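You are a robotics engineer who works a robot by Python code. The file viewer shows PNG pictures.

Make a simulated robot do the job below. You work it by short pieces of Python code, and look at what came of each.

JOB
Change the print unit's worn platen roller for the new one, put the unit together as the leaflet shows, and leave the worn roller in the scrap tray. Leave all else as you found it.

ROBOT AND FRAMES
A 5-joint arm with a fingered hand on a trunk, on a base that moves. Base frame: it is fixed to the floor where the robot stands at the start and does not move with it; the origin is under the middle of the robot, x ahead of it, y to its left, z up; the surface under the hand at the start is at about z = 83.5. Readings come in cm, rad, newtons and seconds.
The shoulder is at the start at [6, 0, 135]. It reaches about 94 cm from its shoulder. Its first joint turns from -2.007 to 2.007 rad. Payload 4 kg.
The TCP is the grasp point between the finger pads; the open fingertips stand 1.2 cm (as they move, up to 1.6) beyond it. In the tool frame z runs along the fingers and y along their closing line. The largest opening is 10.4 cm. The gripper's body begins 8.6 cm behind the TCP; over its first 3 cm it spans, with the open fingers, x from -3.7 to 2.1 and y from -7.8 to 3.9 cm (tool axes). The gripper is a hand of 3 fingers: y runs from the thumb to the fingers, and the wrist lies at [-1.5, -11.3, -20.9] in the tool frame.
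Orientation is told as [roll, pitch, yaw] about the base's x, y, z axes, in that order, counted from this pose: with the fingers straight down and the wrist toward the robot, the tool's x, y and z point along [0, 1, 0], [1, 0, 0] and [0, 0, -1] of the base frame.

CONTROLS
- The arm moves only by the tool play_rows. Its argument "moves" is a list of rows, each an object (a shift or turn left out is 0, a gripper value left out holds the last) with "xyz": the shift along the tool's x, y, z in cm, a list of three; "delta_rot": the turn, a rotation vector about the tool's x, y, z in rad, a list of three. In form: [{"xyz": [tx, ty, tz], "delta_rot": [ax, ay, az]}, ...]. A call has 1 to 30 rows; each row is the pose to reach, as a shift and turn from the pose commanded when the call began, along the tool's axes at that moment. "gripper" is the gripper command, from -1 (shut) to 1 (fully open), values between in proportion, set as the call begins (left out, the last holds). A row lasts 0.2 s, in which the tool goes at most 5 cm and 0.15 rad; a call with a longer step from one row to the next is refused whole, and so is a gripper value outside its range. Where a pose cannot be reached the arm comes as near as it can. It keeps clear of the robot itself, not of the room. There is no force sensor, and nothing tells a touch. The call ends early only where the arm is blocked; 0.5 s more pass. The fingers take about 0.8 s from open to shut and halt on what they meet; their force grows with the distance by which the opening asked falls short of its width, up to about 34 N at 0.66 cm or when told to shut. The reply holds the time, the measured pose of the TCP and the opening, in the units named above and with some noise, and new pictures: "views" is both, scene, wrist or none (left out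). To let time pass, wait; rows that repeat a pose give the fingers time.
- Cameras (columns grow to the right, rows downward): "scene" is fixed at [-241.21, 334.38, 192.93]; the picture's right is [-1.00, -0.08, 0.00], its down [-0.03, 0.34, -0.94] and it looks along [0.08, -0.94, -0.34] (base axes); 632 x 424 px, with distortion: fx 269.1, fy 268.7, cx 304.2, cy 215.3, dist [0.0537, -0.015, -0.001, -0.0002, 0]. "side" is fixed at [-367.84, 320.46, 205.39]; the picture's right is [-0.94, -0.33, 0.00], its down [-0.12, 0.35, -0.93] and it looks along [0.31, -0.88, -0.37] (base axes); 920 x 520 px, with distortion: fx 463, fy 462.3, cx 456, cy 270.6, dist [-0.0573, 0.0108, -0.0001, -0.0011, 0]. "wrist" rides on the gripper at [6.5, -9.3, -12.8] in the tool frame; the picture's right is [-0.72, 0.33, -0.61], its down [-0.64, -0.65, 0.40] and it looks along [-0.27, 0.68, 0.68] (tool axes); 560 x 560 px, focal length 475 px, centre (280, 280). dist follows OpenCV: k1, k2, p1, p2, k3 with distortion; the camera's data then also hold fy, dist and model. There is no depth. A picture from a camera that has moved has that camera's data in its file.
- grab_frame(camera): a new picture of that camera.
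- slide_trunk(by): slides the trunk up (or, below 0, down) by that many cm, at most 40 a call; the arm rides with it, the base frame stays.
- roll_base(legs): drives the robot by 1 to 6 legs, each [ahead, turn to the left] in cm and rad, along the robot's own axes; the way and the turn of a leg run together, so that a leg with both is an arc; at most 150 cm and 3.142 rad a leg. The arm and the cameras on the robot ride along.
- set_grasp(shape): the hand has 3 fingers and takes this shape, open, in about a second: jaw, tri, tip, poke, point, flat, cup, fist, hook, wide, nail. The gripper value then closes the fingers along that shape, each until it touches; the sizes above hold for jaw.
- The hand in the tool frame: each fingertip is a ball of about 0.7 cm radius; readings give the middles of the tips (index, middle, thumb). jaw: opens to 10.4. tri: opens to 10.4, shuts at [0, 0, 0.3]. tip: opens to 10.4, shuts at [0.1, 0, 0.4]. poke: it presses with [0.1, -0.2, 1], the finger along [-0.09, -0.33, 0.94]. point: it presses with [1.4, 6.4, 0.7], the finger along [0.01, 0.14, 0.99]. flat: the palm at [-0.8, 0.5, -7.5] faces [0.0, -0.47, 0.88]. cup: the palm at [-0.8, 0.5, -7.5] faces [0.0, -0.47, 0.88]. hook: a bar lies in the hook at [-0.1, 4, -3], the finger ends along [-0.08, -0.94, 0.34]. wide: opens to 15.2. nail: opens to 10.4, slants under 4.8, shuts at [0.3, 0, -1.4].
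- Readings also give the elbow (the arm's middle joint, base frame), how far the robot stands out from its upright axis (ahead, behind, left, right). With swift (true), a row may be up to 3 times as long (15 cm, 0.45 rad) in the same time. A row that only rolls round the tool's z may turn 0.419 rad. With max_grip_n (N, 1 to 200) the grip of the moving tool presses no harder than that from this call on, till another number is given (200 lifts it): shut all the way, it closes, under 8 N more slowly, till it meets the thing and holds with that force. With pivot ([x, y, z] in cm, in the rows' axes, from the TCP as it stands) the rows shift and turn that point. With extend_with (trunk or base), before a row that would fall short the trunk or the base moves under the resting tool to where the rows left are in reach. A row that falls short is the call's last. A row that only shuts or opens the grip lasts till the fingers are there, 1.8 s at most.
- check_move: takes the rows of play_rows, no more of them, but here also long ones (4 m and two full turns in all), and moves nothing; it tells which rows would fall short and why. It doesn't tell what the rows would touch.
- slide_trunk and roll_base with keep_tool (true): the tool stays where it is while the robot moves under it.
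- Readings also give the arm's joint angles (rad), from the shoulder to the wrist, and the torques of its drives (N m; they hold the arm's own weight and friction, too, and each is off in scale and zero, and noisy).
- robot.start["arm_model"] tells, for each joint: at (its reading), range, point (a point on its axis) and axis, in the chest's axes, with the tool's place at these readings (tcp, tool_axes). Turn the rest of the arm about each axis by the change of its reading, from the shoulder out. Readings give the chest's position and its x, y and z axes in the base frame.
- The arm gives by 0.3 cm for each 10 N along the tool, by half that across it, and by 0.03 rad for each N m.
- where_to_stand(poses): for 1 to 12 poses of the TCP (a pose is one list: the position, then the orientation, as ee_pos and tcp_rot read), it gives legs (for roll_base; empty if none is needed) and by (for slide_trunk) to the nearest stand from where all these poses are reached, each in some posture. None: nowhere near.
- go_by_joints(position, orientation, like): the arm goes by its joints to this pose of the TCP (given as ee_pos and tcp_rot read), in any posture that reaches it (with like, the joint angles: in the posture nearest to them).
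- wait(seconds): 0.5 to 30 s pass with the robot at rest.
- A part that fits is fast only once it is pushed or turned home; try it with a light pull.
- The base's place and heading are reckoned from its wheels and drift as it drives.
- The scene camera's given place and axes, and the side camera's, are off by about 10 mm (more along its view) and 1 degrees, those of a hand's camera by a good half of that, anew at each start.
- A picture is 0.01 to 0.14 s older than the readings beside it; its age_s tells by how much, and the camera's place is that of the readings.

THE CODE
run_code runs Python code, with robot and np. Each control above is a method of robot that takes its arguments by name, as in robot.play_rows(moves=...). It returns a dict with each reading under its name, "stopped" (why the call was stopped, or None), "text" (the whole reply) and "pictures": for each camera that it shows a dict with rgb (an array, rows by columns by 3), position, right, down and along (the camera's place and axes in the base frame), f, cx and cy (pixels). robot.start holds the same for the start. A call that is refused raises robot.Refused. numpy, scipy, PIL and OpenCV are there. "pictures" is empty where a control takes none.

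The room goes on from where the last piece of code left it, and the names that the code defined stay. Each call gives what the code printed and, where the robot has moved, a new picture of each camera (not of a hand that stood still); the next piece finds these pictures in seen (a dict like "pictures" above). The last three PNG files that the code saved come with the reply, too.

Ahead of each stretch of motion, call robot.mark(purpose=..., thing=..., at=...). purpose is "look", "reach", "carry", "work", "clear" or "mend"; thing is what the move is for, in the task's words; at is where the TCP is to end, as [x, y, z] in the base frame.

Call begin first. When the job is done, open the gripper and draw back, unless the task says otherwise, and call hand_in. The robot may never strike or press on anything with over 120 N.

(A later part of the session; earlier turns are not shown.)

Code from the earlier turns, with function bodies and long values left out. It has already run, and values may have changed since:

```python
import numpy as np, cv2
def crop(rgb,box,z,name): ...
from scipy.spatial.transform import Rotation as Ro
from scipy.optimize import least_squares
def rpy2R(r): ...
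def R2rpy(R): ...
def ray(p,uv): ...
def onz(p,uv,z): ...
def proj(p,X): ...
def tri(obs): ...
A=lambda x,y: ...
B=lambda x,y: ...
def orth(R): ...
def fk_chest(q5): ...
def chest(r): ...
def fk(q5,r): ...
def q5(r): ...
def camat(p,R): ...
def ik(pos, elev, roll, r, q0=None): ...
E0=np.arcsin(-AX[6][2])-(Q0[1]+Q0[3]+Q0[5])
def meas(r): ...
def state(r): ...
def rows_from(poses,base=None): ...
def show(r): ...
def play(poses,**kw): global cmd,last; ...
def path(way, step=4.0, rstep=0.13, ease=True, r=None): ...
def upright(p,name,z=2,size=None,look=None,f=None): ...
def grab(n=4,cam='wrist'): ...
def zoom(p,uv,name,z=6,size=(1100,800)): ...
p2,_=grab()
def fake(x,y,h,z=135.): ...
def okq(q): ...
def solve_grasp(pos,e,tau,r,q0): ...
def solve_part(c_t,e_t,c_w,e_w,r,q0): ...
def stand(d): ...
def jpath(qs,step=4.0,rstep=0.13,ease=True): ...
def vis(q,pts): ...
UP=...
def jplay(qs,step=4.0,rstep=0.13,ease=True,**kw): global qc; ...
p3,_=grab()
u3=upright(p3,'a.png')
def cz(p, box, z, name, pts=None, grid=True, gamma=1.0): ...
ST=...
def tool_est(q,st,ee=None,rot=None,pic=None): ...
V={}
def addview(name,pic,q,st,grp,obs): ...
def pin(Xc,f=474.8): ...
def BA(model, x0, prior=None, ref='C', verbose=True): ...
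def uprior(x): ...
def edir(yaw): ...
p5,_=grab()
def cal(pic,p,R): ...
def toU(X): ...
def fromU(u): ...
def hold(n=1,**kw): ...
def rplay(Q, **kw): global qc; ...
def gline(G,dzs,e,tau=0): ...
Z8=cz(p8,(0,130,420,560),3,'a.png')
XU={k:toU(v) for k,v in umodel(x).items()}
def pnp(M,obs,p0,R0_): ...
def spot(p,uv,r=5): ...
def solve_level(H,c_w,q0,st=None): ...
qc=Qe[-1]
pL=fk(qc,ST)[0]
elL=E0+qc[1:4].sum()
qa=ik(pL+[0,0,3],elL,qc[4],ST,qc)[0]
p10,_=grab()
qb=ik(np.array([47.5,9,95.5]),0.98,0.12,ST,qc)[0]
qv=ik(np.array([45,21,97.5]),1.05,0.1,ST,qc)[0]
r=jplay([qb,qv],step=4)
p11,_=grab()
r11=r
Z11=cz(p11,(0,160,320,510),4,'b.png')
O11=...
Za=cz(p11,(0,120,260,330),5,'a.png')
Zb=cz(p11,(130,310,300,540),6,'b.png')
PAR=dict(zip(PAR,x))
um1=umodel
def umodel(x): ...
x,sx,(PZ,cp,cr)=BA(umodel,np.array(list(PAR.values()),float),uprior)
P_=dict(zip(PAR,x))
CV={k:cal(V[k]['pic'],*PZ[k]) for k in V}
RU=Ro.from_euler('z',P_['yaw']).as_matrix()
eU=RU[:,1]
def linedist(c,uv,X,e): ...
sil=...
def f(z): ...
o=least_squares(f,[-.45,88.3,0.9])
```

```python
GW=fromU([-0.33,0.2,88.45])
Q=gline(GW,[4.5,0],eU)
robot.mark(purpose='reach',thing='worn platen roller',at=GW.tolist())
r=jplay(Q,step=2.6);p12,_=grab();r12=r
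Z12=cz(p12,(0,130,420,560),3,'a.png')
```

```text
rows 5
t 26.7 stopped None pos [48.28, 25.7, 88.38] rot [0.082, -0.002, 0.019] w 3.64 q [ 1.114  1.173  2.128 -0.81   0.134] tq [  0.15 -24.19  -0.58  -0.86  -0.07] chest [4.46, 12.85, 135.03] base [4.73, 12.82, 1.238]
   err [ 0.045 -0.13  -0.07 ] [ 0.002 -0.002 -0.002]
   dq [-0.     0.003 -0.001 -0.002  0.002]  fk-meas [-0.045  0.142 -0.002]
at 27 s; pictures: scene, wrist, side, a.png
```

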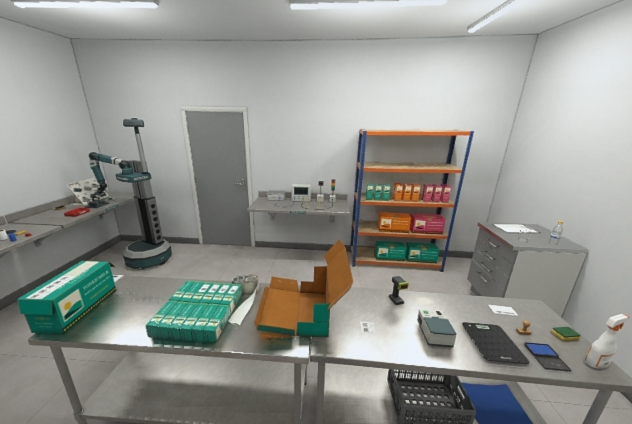

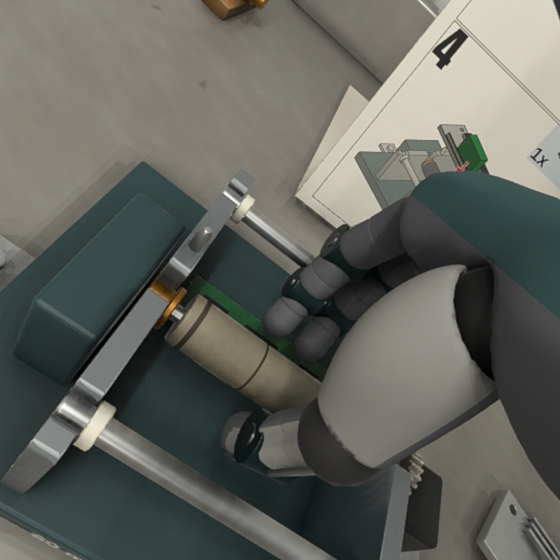

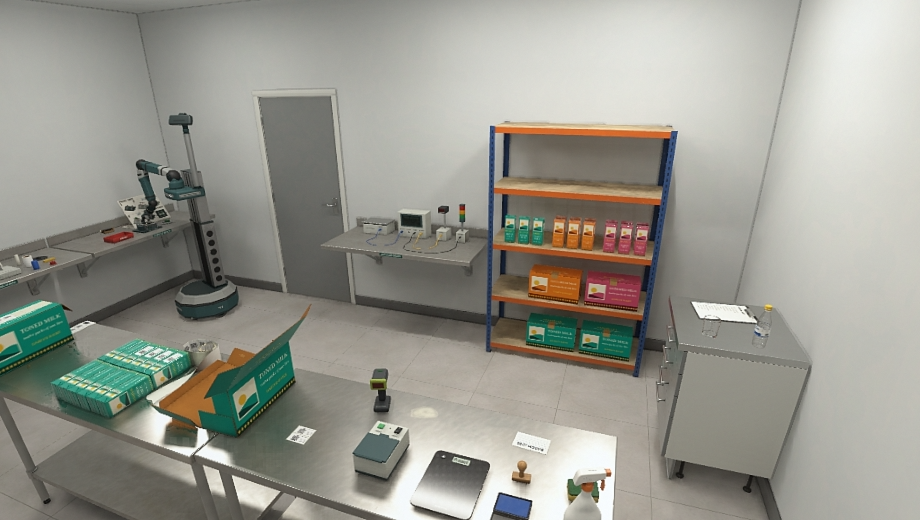

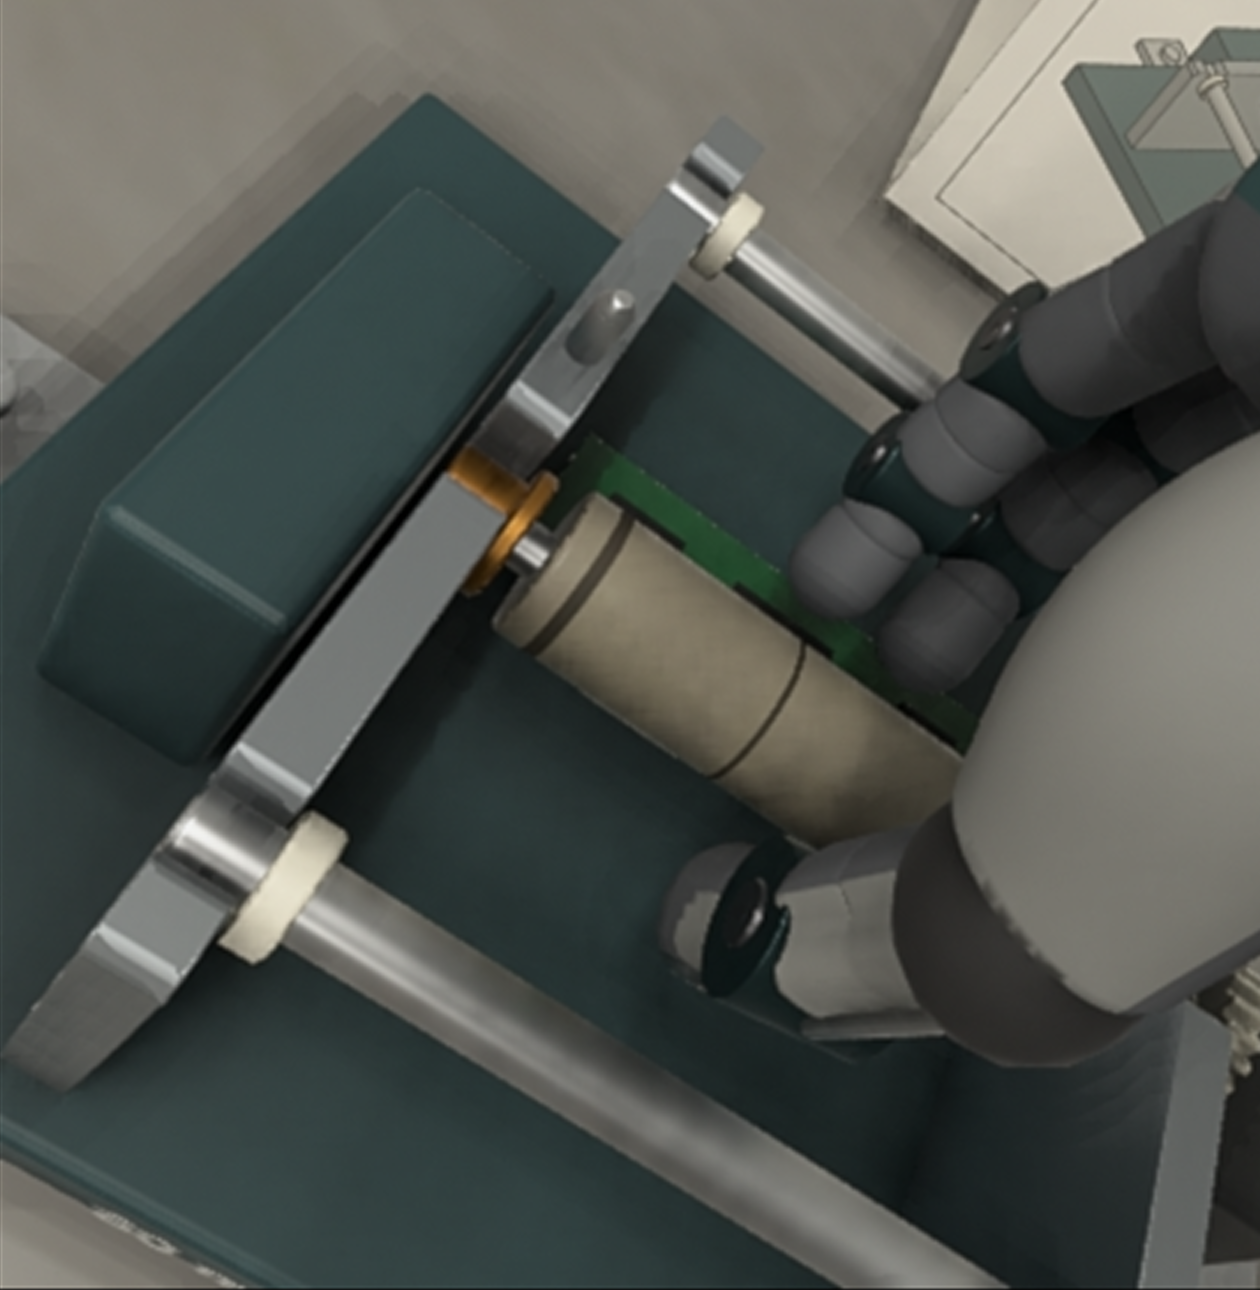

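```python
O12={k:Z12(*v) for k,v in dict(bBL=(428,91),cBL=(726,236),cFL=(283,888),leaf=(885,196),box=(113,511),postL=(724,113),pinL=(621,300),sLFo=(446,476),sLFi=(503,517),sLBo=(515,388),sLBi=(569,425),sRFi=(1187,1003),sRFo=(1230,1028),pcbL=(597,434)).items()}
addview('p12',p12,q5(r12),ST,'C',O12)
V['p8']['obs'].pop('sRFi');V['p5']['obs'].pop('box')
PAR=dict(zip(PAR,x));PAR.update(pcu=1,pcv=4.3,pcz=84.8)
um2=umodel
def umodel(x):
    X=um2(x);P=dict(zip(PAR,x));c,s_=np.cos(P['yaw']),np.sin(P['yaw'])
    W=lambda u,v,z:np.array([P['x']+c*u-s_*v,P['y']+s_*u+c*v,z])
    X['pcbL']=W(P['pcu'],P['pcv'],P['pcz']);X['pcbR']=W(P['pcu'],-P['pcv'],P['pcz'])
    return X
def refit():
    global x,sx,PZ,cp,cr,P_,CV,RU,eU,PAR,XU
    x,sx,(PZ,cp,cr)=BA(umodel,np.array(list(PAR.values()),float),uprior)
    P_=dict(zip(PAR,x));PAR=dict(P_);print({k:(round(a,3),round(b,3)) for k,a,b in zip(PAR,x.tolist(),sx.tolist())})
    CV={k:cal(V[k]['pic'],*PZ[k]) for k in V}
    RU=Ro.from_euler('z',P_['yaw']).as_matrix();eU=RU[:,1];XU={k:toU(v) for k,v in umodel(x).items()}
refit()
sil+=[('p12',Z12(629,512),1),('p12',Z12(805,641),1),('p12',Z12(533,655),-1),('p12',Z12(712,777),-1)]
def f(z):
    X=fromU([z[0],0,z[1]]);return [abs(linedist(CV[k],uv,X,eU))-z[2] for k,uv,sg in sil]
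o=least_squares(f,[-.45,88.3,0.9]);print(o.x,o.fun)
p,R=PZ['p12'];print(R.T@(fromU([o.x[0],0,o.x[1]])-p))
```

```text
cost 48.172098288483255 mount [ 0.223 -0.507 -0.83   0.006 -0.008  0.013] +- [0.079 0.148 0.149 0.003 0.004 0.004] drift {'S0': array([0.111, 0.062, 0.024])}
p2 [ 0.001  0.001 -0.01  -0.001 -0.     0.   ] {'L1': [-1.0, 0.6]}
p3 [-0.006 -0.044 -0.    -0.001  0.    -0.   ] {}
p4 [ 0.078  0.082  0.066  0.001 -0.     0.001] {'pinR': [1.4, 0.6]}
p5 [-0.06  -0.014 -0.008  0.001  0.    -0.002] {}
p6 [-0.01   0.027  0.004  0.001 -0.     0.001] {'hFR': [-0.5, 0.9]}
p7 [ 0.016 -0.038  0.017  0.001  0.    -0.001] {'hFR': [-0.3, 1.1]}
p8 [-0.016  0.032 -0.005  0.001  0.     0.001] {}
p11 [-0.038 -0.051 -0.033 -0.002  0.     0.001] {}
p12 [ 0.04   0.011 -0.026  0.    -0.001 -0.   ] {'pinL': [-0.6, 0.9]}
{'x': (48.543, 0.146), 'y': (25.646, 0.067), 'yaw': (0.021, 0.005), 'zh': (90.199, 0.175), 'hw': (2.183, 0.016), 'hl': (6.185, 0.032), 'zb': (84.503, 0.195), 'bw': (7.893, 0.049), 'bl': (9.904, 0.051), 'bu': (0.547, 0.055), 'pu': (1.324, 0.049), 'pv': (5.411, 0.029), 'pz': (90.623, 0.179), 'zt': (92.794, 0.173), 'P0u': (-0.755, 0.042), 'P0v': (1.248, 0.021), 'P1u': (-0.029, 0.044), 'P1v': (1.256, 0.022), 'L1u': (-0.702, 0.042), 'L1v': (-1.368, 0.027), 'cBu': (5.144, 0.051), 'cBz': (89.043, 0.175), 'cv': (4.701, 0.024), 'cFu': (-5.453, 0.04), 'cFz': (89.045, 0.202), 'lx': (63.828, 0.215), 'ly': (27.91, 0.106), 'lz': (83.801, 0.202), 'boxu': (-3.271, 0.055), 'boxv': (8.063, 0.042), 'boxz': (88.856, 0.207), 'finu': (0.844, 0.096), 'finv': (4.343, 0.027), 'finz': (90.811, 0.221), 'ribu': (-1.964, 0.083), 'ribv': (4.338, 0.027), 'ribz': (90.644, 0.24), 'postu': (6.631, 0.089), 'postv': (5.757, 0.031), 'postz': (89.53, 0.185), 'su': (-0.396, 0.035), 'sw': (0.768, 0.01), 'svi':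 (5.042, 0.028), 'svo': (5.767, 0.032), 'sz': (89.494, 0.173), 'l0u': (-1.371, 0.105), 'l0v': (-1.79, 0.067), 'l0z': (88.837, 0.298), 'l1u': (-1.383, 0.105), 'l1v': (-2.866, 0.078), 'l1z': (88.91, 0.297), 'pcu': (4.16, 0.092), 'pcv': (4.321, 0.03), 'pcz': (84.996, 0.218)}
[-0.472 88.29   0.996] [ 0.025 -0.009 -0.013  0.037 -0.013 -0.001  0.003 -0.017 -0.009  0.005 -0.008  0.006 -0.006]
[-0.217 -0.208  0.045]
at 27 s; pictures: none, as the robot has not moved
```

```python
r=hold(1,gripper=-1,max_grip_n=18);print(r['fingertips']);p13,_=grab();r13=r
robot.mark(purpose='work',thing='worn platen roller: lift it out of the slots',at=(GW+[0,0,5]).tolist())
r=rplay(gline(GW,[0.25,0.6,1.1,1.7,2.5,3.6,5],eU));p14,_=grab();r14=r
Z13=cz(p13,(0,130,420,560),3,'a.png');Z14=cz(p14,(80,200,480,560),3,'b.png')
```

```text
t 28.2 stopped None pos [48.31, 25.68, 88.41] rot [0.082, -0.002, 0.019] w 1.34 q [ 1.115  1.173  2.128 -0.81   0.134] tq [ -0.14 -23.2   -0.36  -0.53  -0.03] chest [4.48, 12.84, 135.03] base [4.73, 12.82, 1.238]
   err [ 0.075 -0.15  -0.04 ] [ 0.002 -0.002 -0.002]
[[0.67, 1.11, 0.37], [-1.06, 1.17, 0.47], [-0.12, -1.91, 0.31]]
t 30.0 stopped None pos [48.35, 25.7, 93.47] rot [0.082, -0.004, 0.019] w 1.13 q [ 1.115  1.014  2.232 -0.757  0.133] tq [  0.18 -23.06  -1.21  -0.78  -0.04] chest [4.44, 12.84, 135.02] base [4.73, 12.82, 1.238]
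   err [ 0.115 -0.13   0.02 ] [ 0.003 -0.004 -0.002]
   dq [ 0.001  0.002 -0.001 -0.004  0.002] fk-cmd [ 0.058 -0.026 -0.041] tips [[0.67, 1.11, 0.37], [-1.02, 1.11, 0.44], [0.03, -1.74, 0.24]]
at 30 s; pictures: scene, wrist, side, a.png, b.png
```

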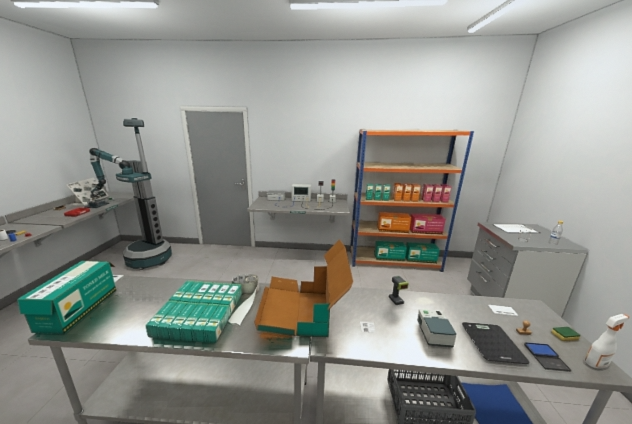

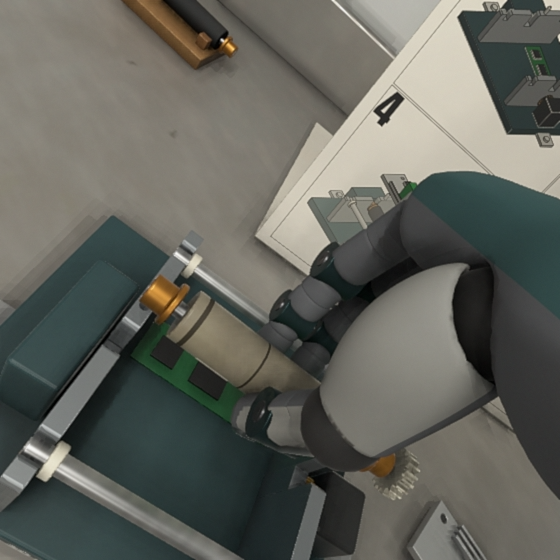

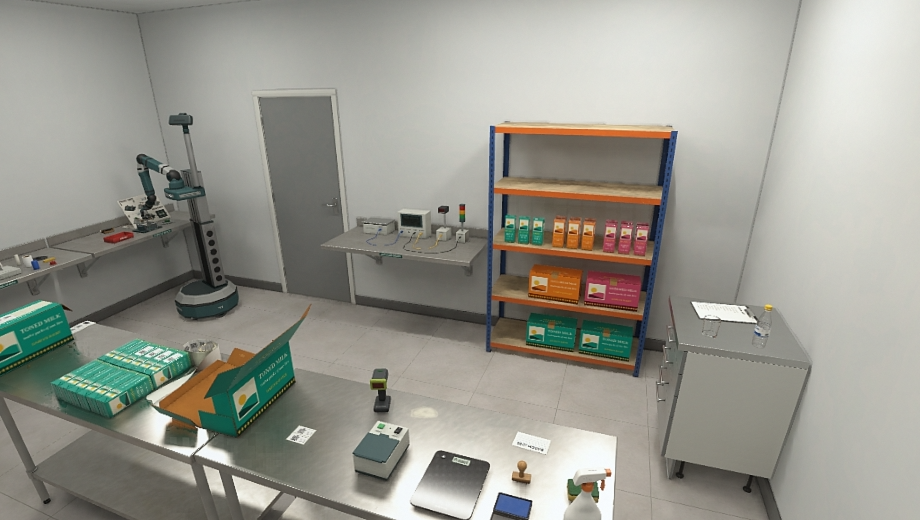

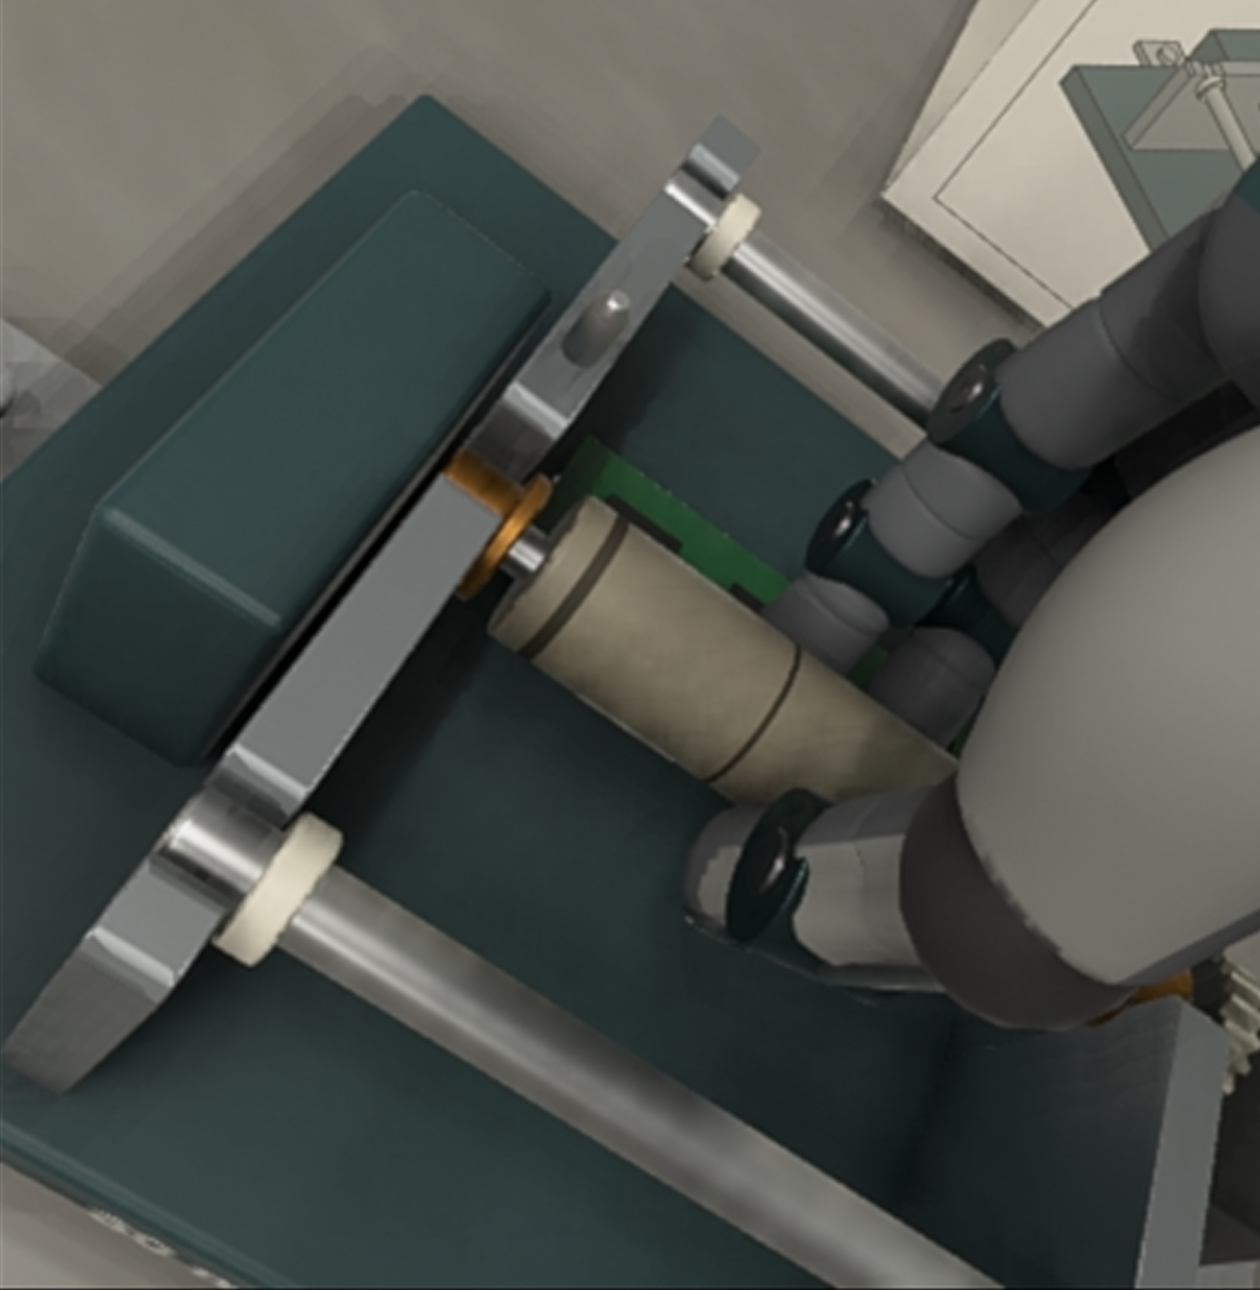

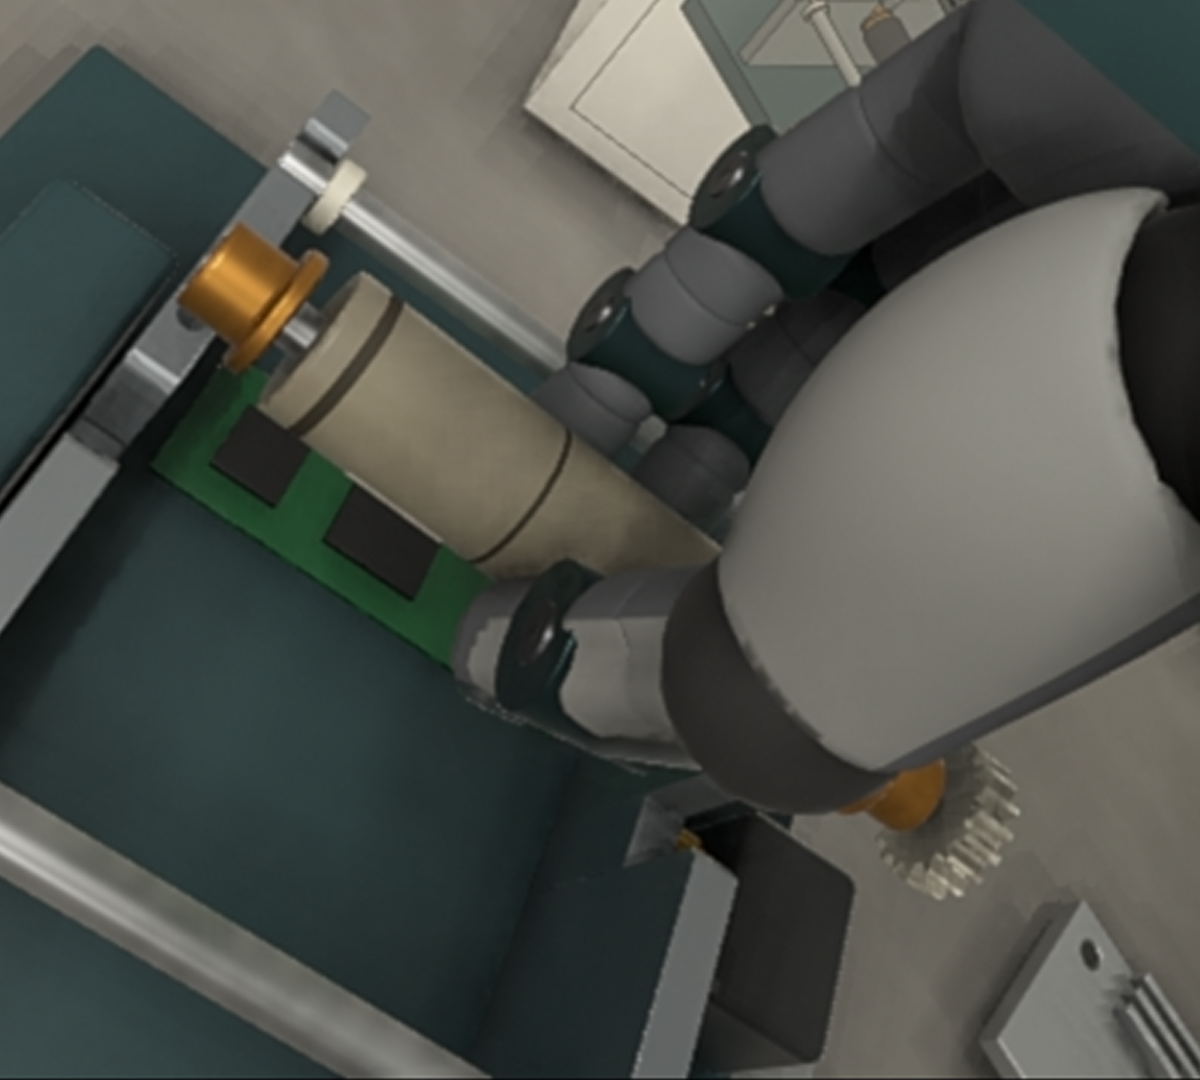

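```python
def tang(O,C,e,r,sg):
    d=O-C;d=d-(d@e)*e;D=np.linalg.norm(d);d/=D;ca=r/D;return C+r*(ca*d+sg*np.sqrt(1-ca*ca)*np.cross(e,d))
def pj(c,X): return pin((np.atleast_2d(X)-c['position'])@np.stack([c['right'],c['down'],c['along']],1))
def station(c,C0,e,uvs,t0,r0):
    def f(z):
        out=[]
        for uv in uvs:
            ds=[pj(c,tang(c['position'],C0+z[0]*e,e,z[1],sg))[0]-uv for sg in (1,-1)];out.append(min(ds,key=np.linalg.norm))
        return np.concatenate(out)
    o=least_squares(f,[t0,r0]);return o.x,o.fun.round(1)
C0=fromU([-0.43,0,88.22])
for n,uvs,t0,r0 in [('rubL',[(297,378),(206,508)],4.3,1),('rubR',[(853,716),(778,840)],-4.3,1),('flL',[(256,366),(176,474)],4.9,.8),('flR',[(872,748),(820,846)],-4.9,.8),('bushL',[(168,343)],5.9,.5),('bushR',[(922,797)],-5.9,.5),('gear',[(975,793),(915,925)],-6.5,1.1)]:
    print(n,*station(CV['p11'],C0,eU,[Z11(*u) for u in uvs],t0,r0))
for n,uvs,t0,r0 in [('rubL',[(597,491),(495,627)],4.3,1),('flL',[(551,477),(472,594)],4.9,.8),('bushL',[(468,448)],5.9,.5)]:
    print(n,*station(CV['p12'],C0,eU,[Z12(*u) for u in uvs],t0,r0))
cu3=dict(u3);c3=CV['p3'];u3c=upright(c3,'a.png')
```

```text
rubL [4.277 0.988] [ 0.6 -0.4  0.1 -0.7]
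rubR [-4.317  0.993] [ 0.   0.3 -0.2  0.1]
flL [4.78  0.831] [ 0.1 -0.4  0.3 -0.2]
flR [-4.84   0.763] [ 0.7  0.4 -0.7 -0.4]
bushL [5.771 0.483] [-0.  0.]
bushR [-5.8    0.543] [-0. -0.]
gear [-6.565  1.011] [ 2.   0.6 -1.5 -1.4]
rubL [4.272 0.987] [-0.2 -0.1  0.1  0.2]
flL [4.758 0.814] [ 1.1  0.5 -0.7 -0.9]
bushL [5.765 0.516] [0. 0.]
at 30 s; pictures: a.png
```

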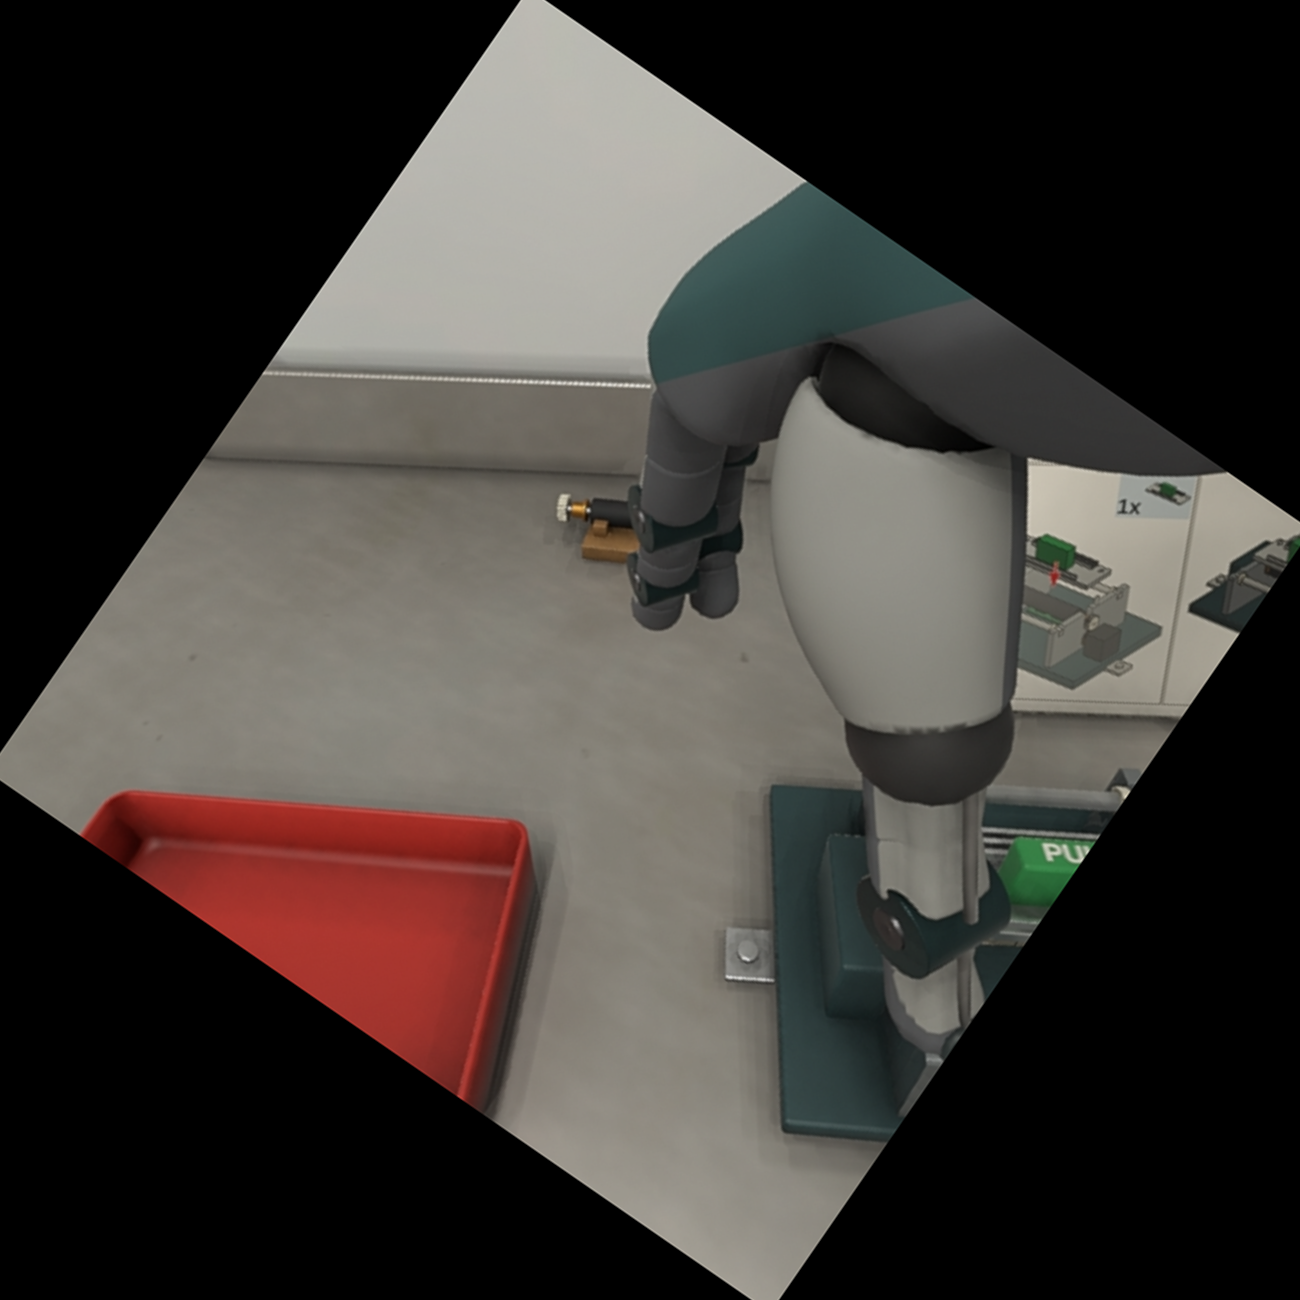

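```python
for n,uv,z in [('floor BL',(146,843),83.7),('floor BR',(517,872),83.7),('rim BL',(118,789),86.5),('rim BR',(529,820),86.5),('rim R',(466,1100),86.5),('floor R',(460,1090),83.7),('outer R',(535,915),83.4),('outer R2',(487,1112),83.4),('cradle FL',(583,558),83.4),('wall',(300,462),83.4),('wall',(620,476),83.4)]:print(n,onz(u3c,uv,z))
cb=camat(*fk(np.array([-0.178,0.625,2.494,-0.754,-0.009]),ST));cb=cal(cb,*fk(np.array([-0.178,0.625,2.494,-0.754,-0.009]),ST));print('rim FL',onz(cb,(352,535),86.5))
Za=cz(p2,(60,10,180,130),9,'a.png');Zb=cz(p5,(90,0,240,100),8,'b.png');Zc=cz(p3,(270,190,350,270),9,'c.png')
```

```text
floor BL [50.675 66.555 83.7  ]
floor BR [50.893 47.925 83.7  ]
rim BL [51.77 67.37 86.5 ]
rim BR [51.969 47.279 86.5  ]
rim R [39.947 47.01  86.5  ]
floor R [41.133 48.015 83.7  ]
outer R [48.929 46.671 83.4  ]
outer R2 [40.558 46.833 83.4  ]
cradle FL [76.707 48.912 83.4  ]
wall [87.79  74.777 83.4  ]
wall [88.211 47.702 83.4  ]
rim FL [35.287 65.11  86.5  ]
at 30 s; pictures: a.png, b.png, c.png
```

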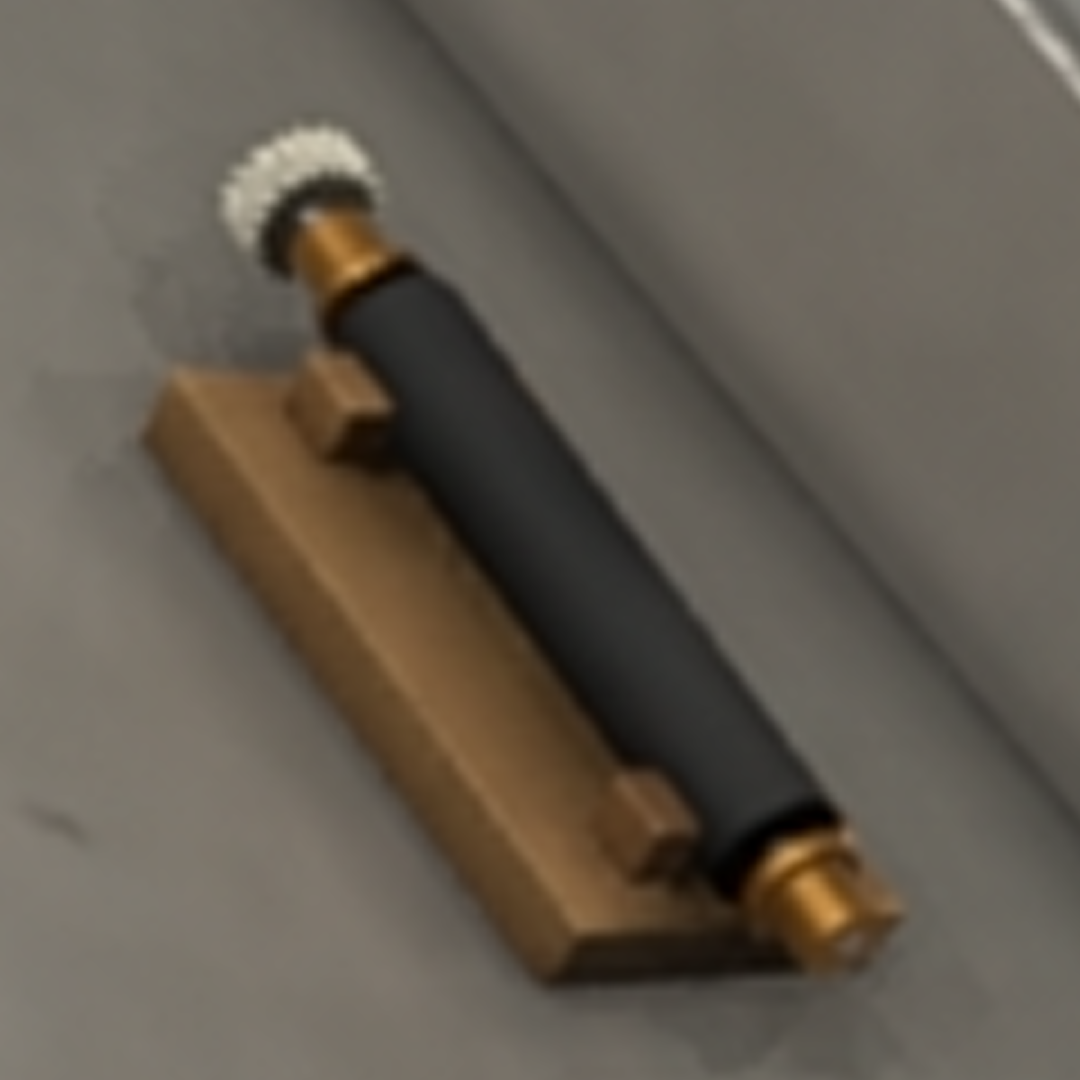

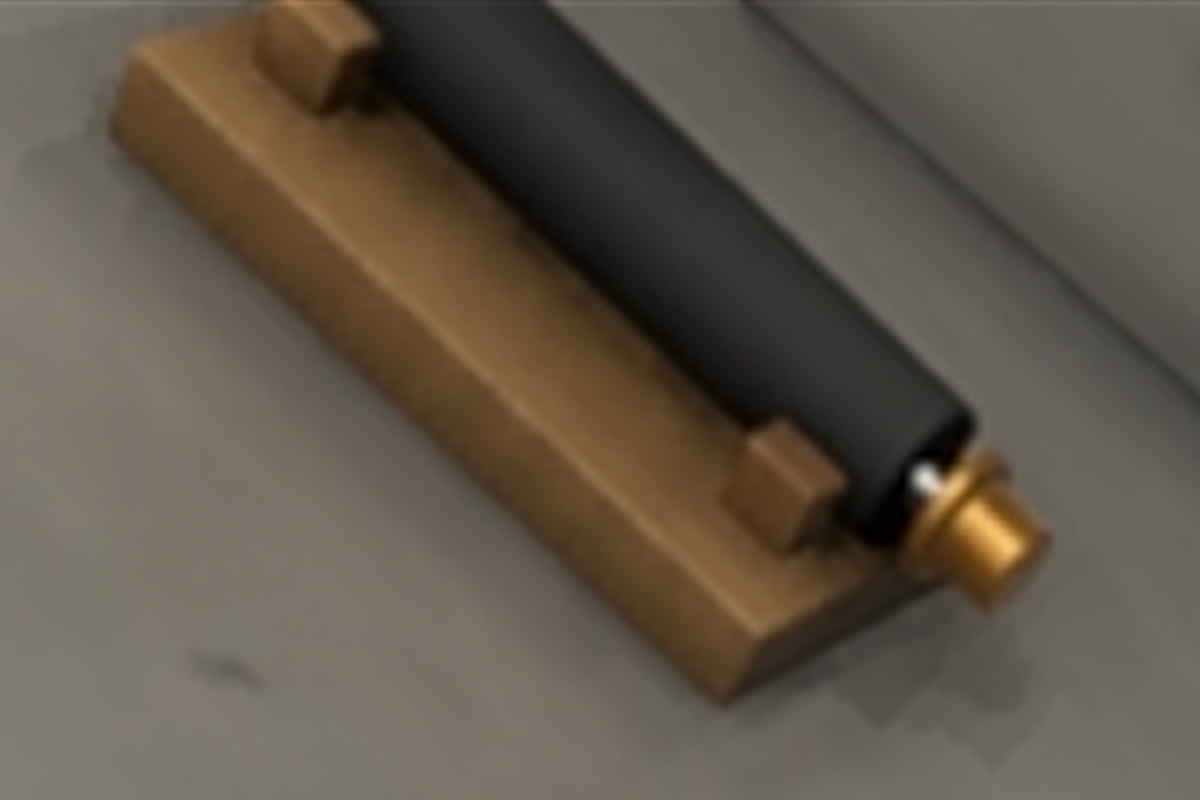

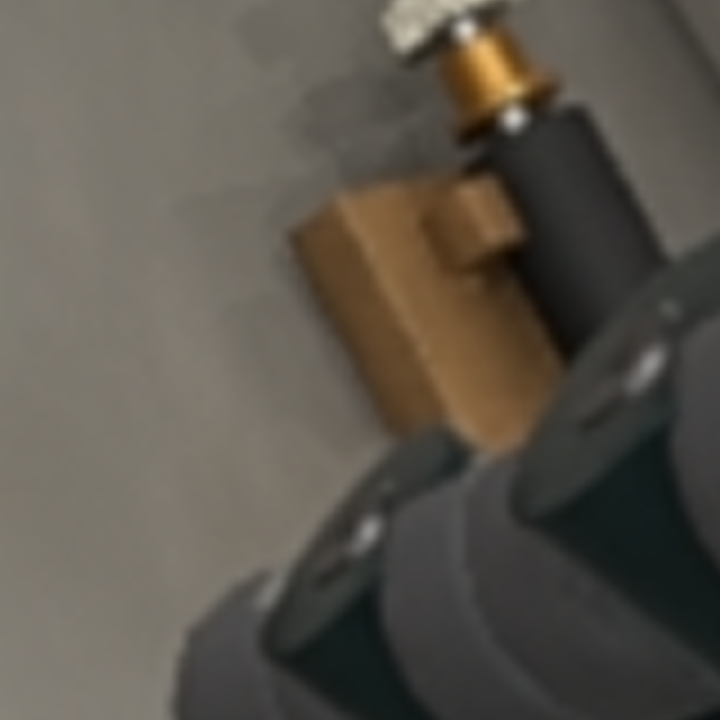

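```python
for n,ob in [('tFL',[('p2',Za(180,368)),('p5',Zb(135,48)),('p3',Zc(340,190))]),('bFL',[('p2',Za(142,435)),('p5',Zb(110,130)),('p3',Zc(288,235))]),('tFR',[('p2',Za(577,935)),('p5',Zb(758,635))]),('bFR',[('p2',Za(542,985)),('p5',Zb(722,703))])]:
    print(n,*tri([(CV[k],uv) for k,uv in ob]))
def fitroller(obs,C0,e0,prior=None,verbose=True):
    # obs: (cam,uv,t or None,r); t None -> any silhouette point; r None -> point on the axis
    a=np.cross(e0,[0,0,1.]) if abs(e0[2])<.9 else np.cross(e0,[0,1.,0]);a/=np.linalg.norm(a);b=np.cross(e0,a)
    def un(z):
        e=e0+z[3]*a+z[4]*b;return C0+z[:3],e/np.linalg.norm(e)
    def f(z):
        C,e=un(z);out=[]
        for c,uv,t,r in obs:
            if r is None:out.append(pj(c,C+t*e)[0]-uv)
            elif t is None:
                o,v=ray(c,uv);n=np.cross(v,e);n/=np.linalg.norm(n);w=np.cross(n,e);dist=((C-o)@w)/(v@w)
                out.append([(abs((C-o)@n)-r)/dist*474.8*1.5])
            else:out.append(min([pj(c,tang(c['position'],C+t*e,e,r,sg))[0]-uv for sg in (1,-1)],key=np.linalg.norm))
        if prior:out.append(prior(C,e))
        return np.concatenate(out)
    o=least_squares(f,np.zeros(5));sd_=np.sqrt(np.diag(np.linalg.pinv(o.jac.T@o.jac)))*0.5
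    if verbose:print(' res',o.fun.round(1),'sd',sd_)
    return un(o.x)
obsN=[(CV['p2'],Za(*u),None,1.0) for u in [(440,283),(835,812),(430,495),(620,755)]]+[(CV['p5'],Zb(*u),None,1.0) for u in [(548,0),(400,100),(740,420)]]+[(CV['p3'],Zc(*u),None,1.0) for u in [(668,258),(560,345)]]+[(CV['p3'],Zc(592,108),4.3,1.0),(CV['p5'],Zb(974,414),-4.3,1.0),(CV['p5'],Zb(1052,537),-5.8,.5),(CV['p5'],Zb(990,610),-5.8,.5),(CV['p2'],Za(852,945),-5.8,None)]
CN,eN=fitroller(obsN,np.array([78.5,44.5,85.7]),np.array([0.04,1,0])/np.hypot(.04,1),prior=lambda C,e:[e[2]*200]);print(CN,eN)
hC=1.240;c0=np.array(ST['chest position'])
def stand(d):return fake(c0[0]+d*np.cos(hC),c0[1]+d*np.sin(hC),hC)
for d in (16,18,20,22):
    Bs=stand(d);q,e=solve_grasp(CN+[0,0,.3],eN,0,Bs,[1.1,1.3,1,-.5,0]);p,R=fk(q,Bs);e_t=R.T@eN;c_t=R.T@(CN-p);print(d,'new',q,okq(q),R2rpy(R))
    for d2 in (-2,0,2,4):
        C=stand(d2);q,e=solve_part(c_t,e_t,C0,-eU,C,[1.1,1.3,1,1.3,-2.95]);print('     fit',d2,q,okq(q),R2rpy(fk(q,C)[1]))
```

```text
tFL [76.871 48.952 84.451] [array([0.2, 0.2]), array([-0.4, -0.5]), array([-0. ,  0.2])]
bFL [76.716 48.873 83.466] [array([ 0.4, -0.1]), array([-0.8,  0. ]), array([0.1, 0.2])]
tFR [75.802 39.984 84.547] [array([ 0.3, -0.5]), array([-0.3,  0.7])]
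bFR [75.714 39.966 83.638] [array([ 0.2, -0.2]), array([-0.1,  0.3])]
 res [-2.4 -1.7 -0.5 -0.5 -0.1 -1.2 -1.4 -0.9 -1.2 -0.4 -0.6  0.6 -0.4 -0.3  0.5  0.5  0.1 -0.2 -0.1 -0.1] sd [0.173 0.047 0.113 0.007 0.002]
[79.135 44.18  85.643] [ 0.085  0.996 -0.001]
16 new [ 1.12   1.48   1.098 -0.098  0.258] True [ 0.157  0.    -0.085]
     fit -2 [ 0.973  1.307  1.374  1.005 -2.835] True [ 0.158  0.122 -3.12 ]
     fit 0 [ 1.016  1.376  1.256  1.185 -2.888] True [ 0.158 -0.013 -3.12 ]
     fit 2 [ 1.063  1.592  0.887  1.607 -2.954] True [ 0.158 -0.286 -3.12 ]
     fit 4 [ 1.101  1.972  0.215  2.116 -2.998] False [ 0.151 -0.507 -3.134]
18 new [ 1.146  1.46   1.145 -0.122  0.226] True [ 0.137 -0.    -0.085]
     fit -2 [ 0.973  1.262  1.464  0.885 -2.839] True [ 0.138  0.193 -3.12 ]
     fit 0 [ 1.016  1.309  1.383  1.028 -2.888] True [ 0.138  0.082 -3.12 ]
     fit 2 [ 1.062  1.437  1.16   1.327 -2.947] True [ 0.138 -0.126 -3.12 ]
     fit 4 [ 1.107  1.972  0.215  2.116 -3.013] False [ 0.135 -0.508 -3.126]
20 new [ 1.171  1.442  1.188 -0.144  0.193] True [ 0.117  0.    -0.085]
     fit -2 [ 0.974  1.224  1.546  0.769 -2.844] True [ 0.118  0.263 -3.12 ]
     fit 0 [ 1.016  1.253  1.494  0.881 -2.891] True [ 0.118  0.172 -3.12 ]
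     fit 2 [ 1.062  1.333  1.349  1.104 -2.945] True [ 0.118  0.01  -3.12 ]
     fit 4 [ 1.111  1.713  0.693  1.804 -3.019] False [ 0.118 -0.416 -3.12 ]
22 new [ 1.198  1.426  1.227 -0.164  0.16 ] True [ 0.097  0.    -0.085]
     fit -2 [ 0.974  1.191  1.622  0.654 -2.851] True [ 0.097  0.331 -3.12 ]
     fit 0 [ 1.017  1.208  1.592  0.739 -2.896] True [ 0.097  0.258 -3.12 ]
     fit 2 [ 1.062  1.256  1.5    0.906 -2.947] True [ 0.097  0.133 -3.12 ]
     fit 4 [ 1.11   1.429  1.188  1.325 -3.007] False [ 0.097 -0.149 -3.12 ]
at 30 s; pictures: none, as the robot has not moved
```

```python
obsW=[(None,Z14(*u),t,r) for u,t,r in [((240,225),5.78,.5),((180,298),5.78,.5),((320,253),4.78,.82),((232,369),4.78,.82),((362,272),4.28,.99),((260,405),4.28,.99),((570,428),None,1.),((475,563),None,1.),((400,298),None,1.),((295,435),None,1.),((905,831),-5.78,.5)]]
camT=cal({},np.zeros(3),np.eye(3))
CW,eW=fitroller([(camT,)+o[1:] for o in obsW],np.array([-.2,-.2,.1]),np.array([1,0,.08])/np.hypot(1,.08));print(CW,eW)
p,R=PZ['p12'];print('seated',R.T@(C0-p),R.T@eU)
STC=ST
robot.mark(purpose='carry',thing='worn platen roller to the scrap tray',at=[44.6,57.2,85.05])
r=robot.roll_base(legs=[[21.5,0]]);last=r;show(r);print(r['chest axes'],r['fingertips'])
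p15,_=grab();r15=r
```

```text
res [-1.6  0.4  0.1 -1.2  0.4  1.3  0.5 -0.2  0.6 -0.2 -0.3  0.3  0.1 -0.6 -0.   0.7  0.2 -0.3] sd [0.01  0.03  0.043 0.005 0.007]
[-0.202 -0.176  0.046] [0.997 0.023 0.075]
seated [-0.223 -0.166  0.115] [ 0.997 -0.003  0.081]
t 32.0 stopped None pos [55.24, 45.86, 93.32] rot [0.079, -0.003, 0.017] w 1.13 q [ 1.115  1.014  2.232 -0.757  0.133] tq [  0.41 -23.15  -1.14  -0.79  -0.05] chest [11.39, 33.12, 134.93] base [11.2, 32.75, 1.238]
[[0.3262, 0.9453, -0.001], [-0.9453, 0.3262, 0.0001], [0.0004, 0.0009, 1.0]] [[0.67, 1.11, 0.37], [-1.02, 1.11, 0.44], [0.03, -1.74, 0.24]]
at 32 s; pictures: scene, wrist, side
```

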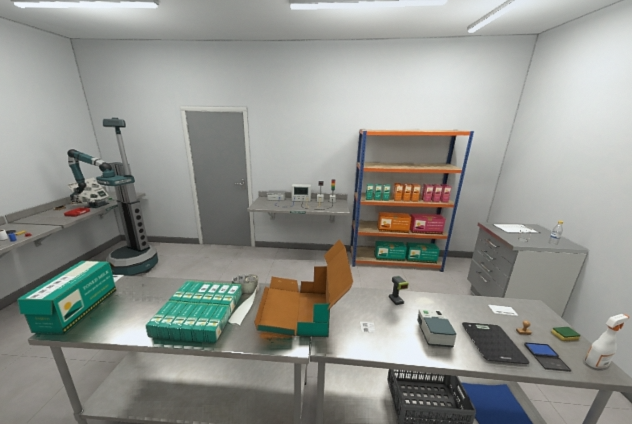

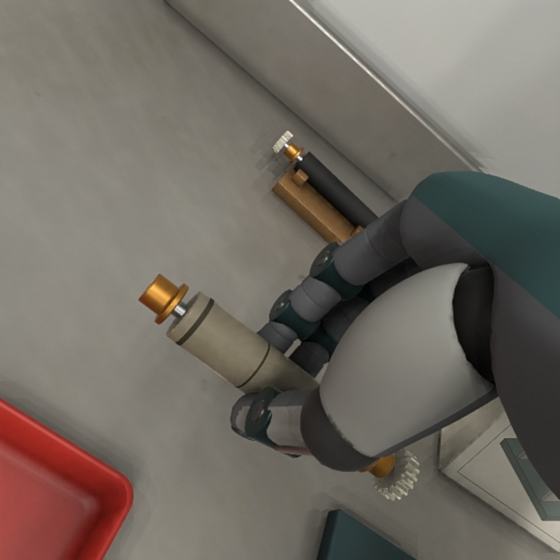

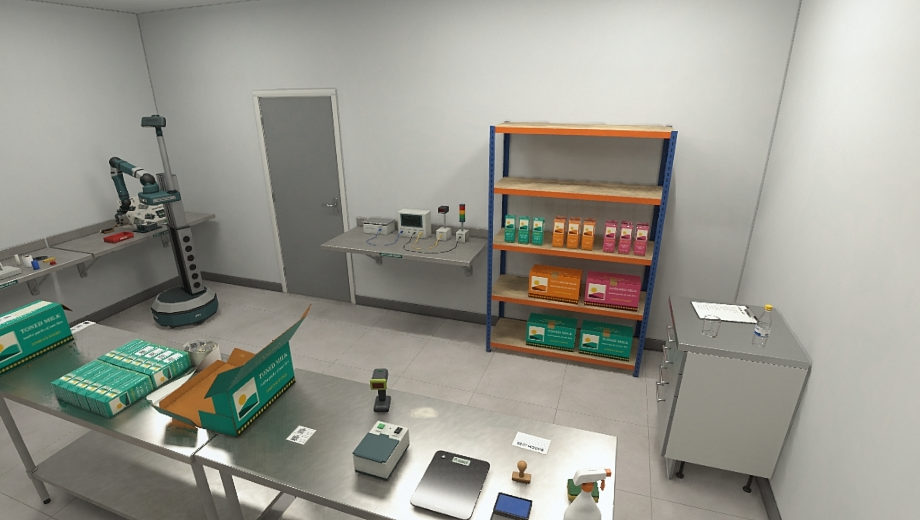

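```python
ST=fake(11.41,33.14,np.arctan2(0.9453,0.3262));STB=ST
cmd=list(fk(qc,ST))
c15=cal(p15,*fk(q5(r15),ST));XW=umodel(x)
print(pj(c15,np.array([XW['bBL'],XW['leaf'],[76.87,48.95,84.45],[76.72,48.87,83.47]])),'seen (330,511),(441,466),(277,185),(272,189)')
print('tray rim corner',tri([(c15,(134,486)),(u3c,(529,822))]))
def solve_roller_level(c_t,e_t,c_w,elev,q0):
    def f(q):
        p,R=fk(q,ST);return np.r_[p+R@c_t-c_w,30*(R@e_t)[2],30*(E0+q[1:4].sum()-elev)]
    o=least_squares(f,q0);return o.x
Q=[solve_roller_level(CW,eW,np.array(c),0.925,qc) for c in ([47,55.5,92.],[44.6,57.2,87.5])]
Qe=[solve_roller_level(CW,eW,np.array([44.6,57.2,z]),0.925,Q[-1]) for z in (86.1,85.3,84.95)]
for q in Q+Qe:print(q,okq(q),fk(q,ST)[0],R2rpy(fk(q,ST)[1]))
```

```text
[[340.216 509.656]
 [440.724 470.853]
 [279.037 182.115]
 [272.707 190.99 ]] seen (330,511),(441,466),(277,185),(272,189)
tray rim corner (array([51.391, 47.162, 87.063]), [array([ 2.2, -0.8]), array([-1.4,  1.4])])
[ 0.825  1.067  2.33  -0.901  0.124] True [47.107 55.743 92.061] [0.075 0.004 0.314]
[ 0.755  1.224  2.258 -0.986  0.124] True [44.69  57.45  87.561] [0.075 0.004 0.384]
[ 0.755  1.268  2.223 -0.995  0.124] True [44.69  57.45  86.161] [0.075 0.004 0.384]
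[ 0.755  1.293  2.202 -1.     0.124] True [44.69  57.45  85.361] [0.075 0.004 0.384]
[ 0.755  1.304  2.193 -1.001  0.124] True [44.69  57.45  85.011] [0.075 0.004 0.384]
at 32 s; pictures: none, as the robot has not moved
```

```python
P=jpath([qc]+Q,step=3.5)+[fk(q,ST) for q in Qe];print(len(P))
r=play(P);qc=Qe[-1];print(q5(r)-qc,r['fingertips'])
p16,_=grab();r16=r
```

```text
9
t 34.0 stopped None pos [44.77, 57.09, 85.15] rot [0.074, -0.002, 0.379] w 1.12 q [ 0.757  1.306  2.194 -1.009  0.126] tq [ -0.27 -20.24   1.8    0.18  -0.11] chest [11.39, 32.76, 135.14] base [11.2, 32.74, 1.238]
   err [ 0.08  -0.36   0.139] [ 0.001 -0.006 -0.005]
[ 0.002  0.002  0.001 -0.008  0.002] [[0.58, 0.99, 0.41], [-1.2, 1.01, 0.35], [0.08, -1.76, 0.39]]
at 34 s; pictures: scene, wrist, side
```

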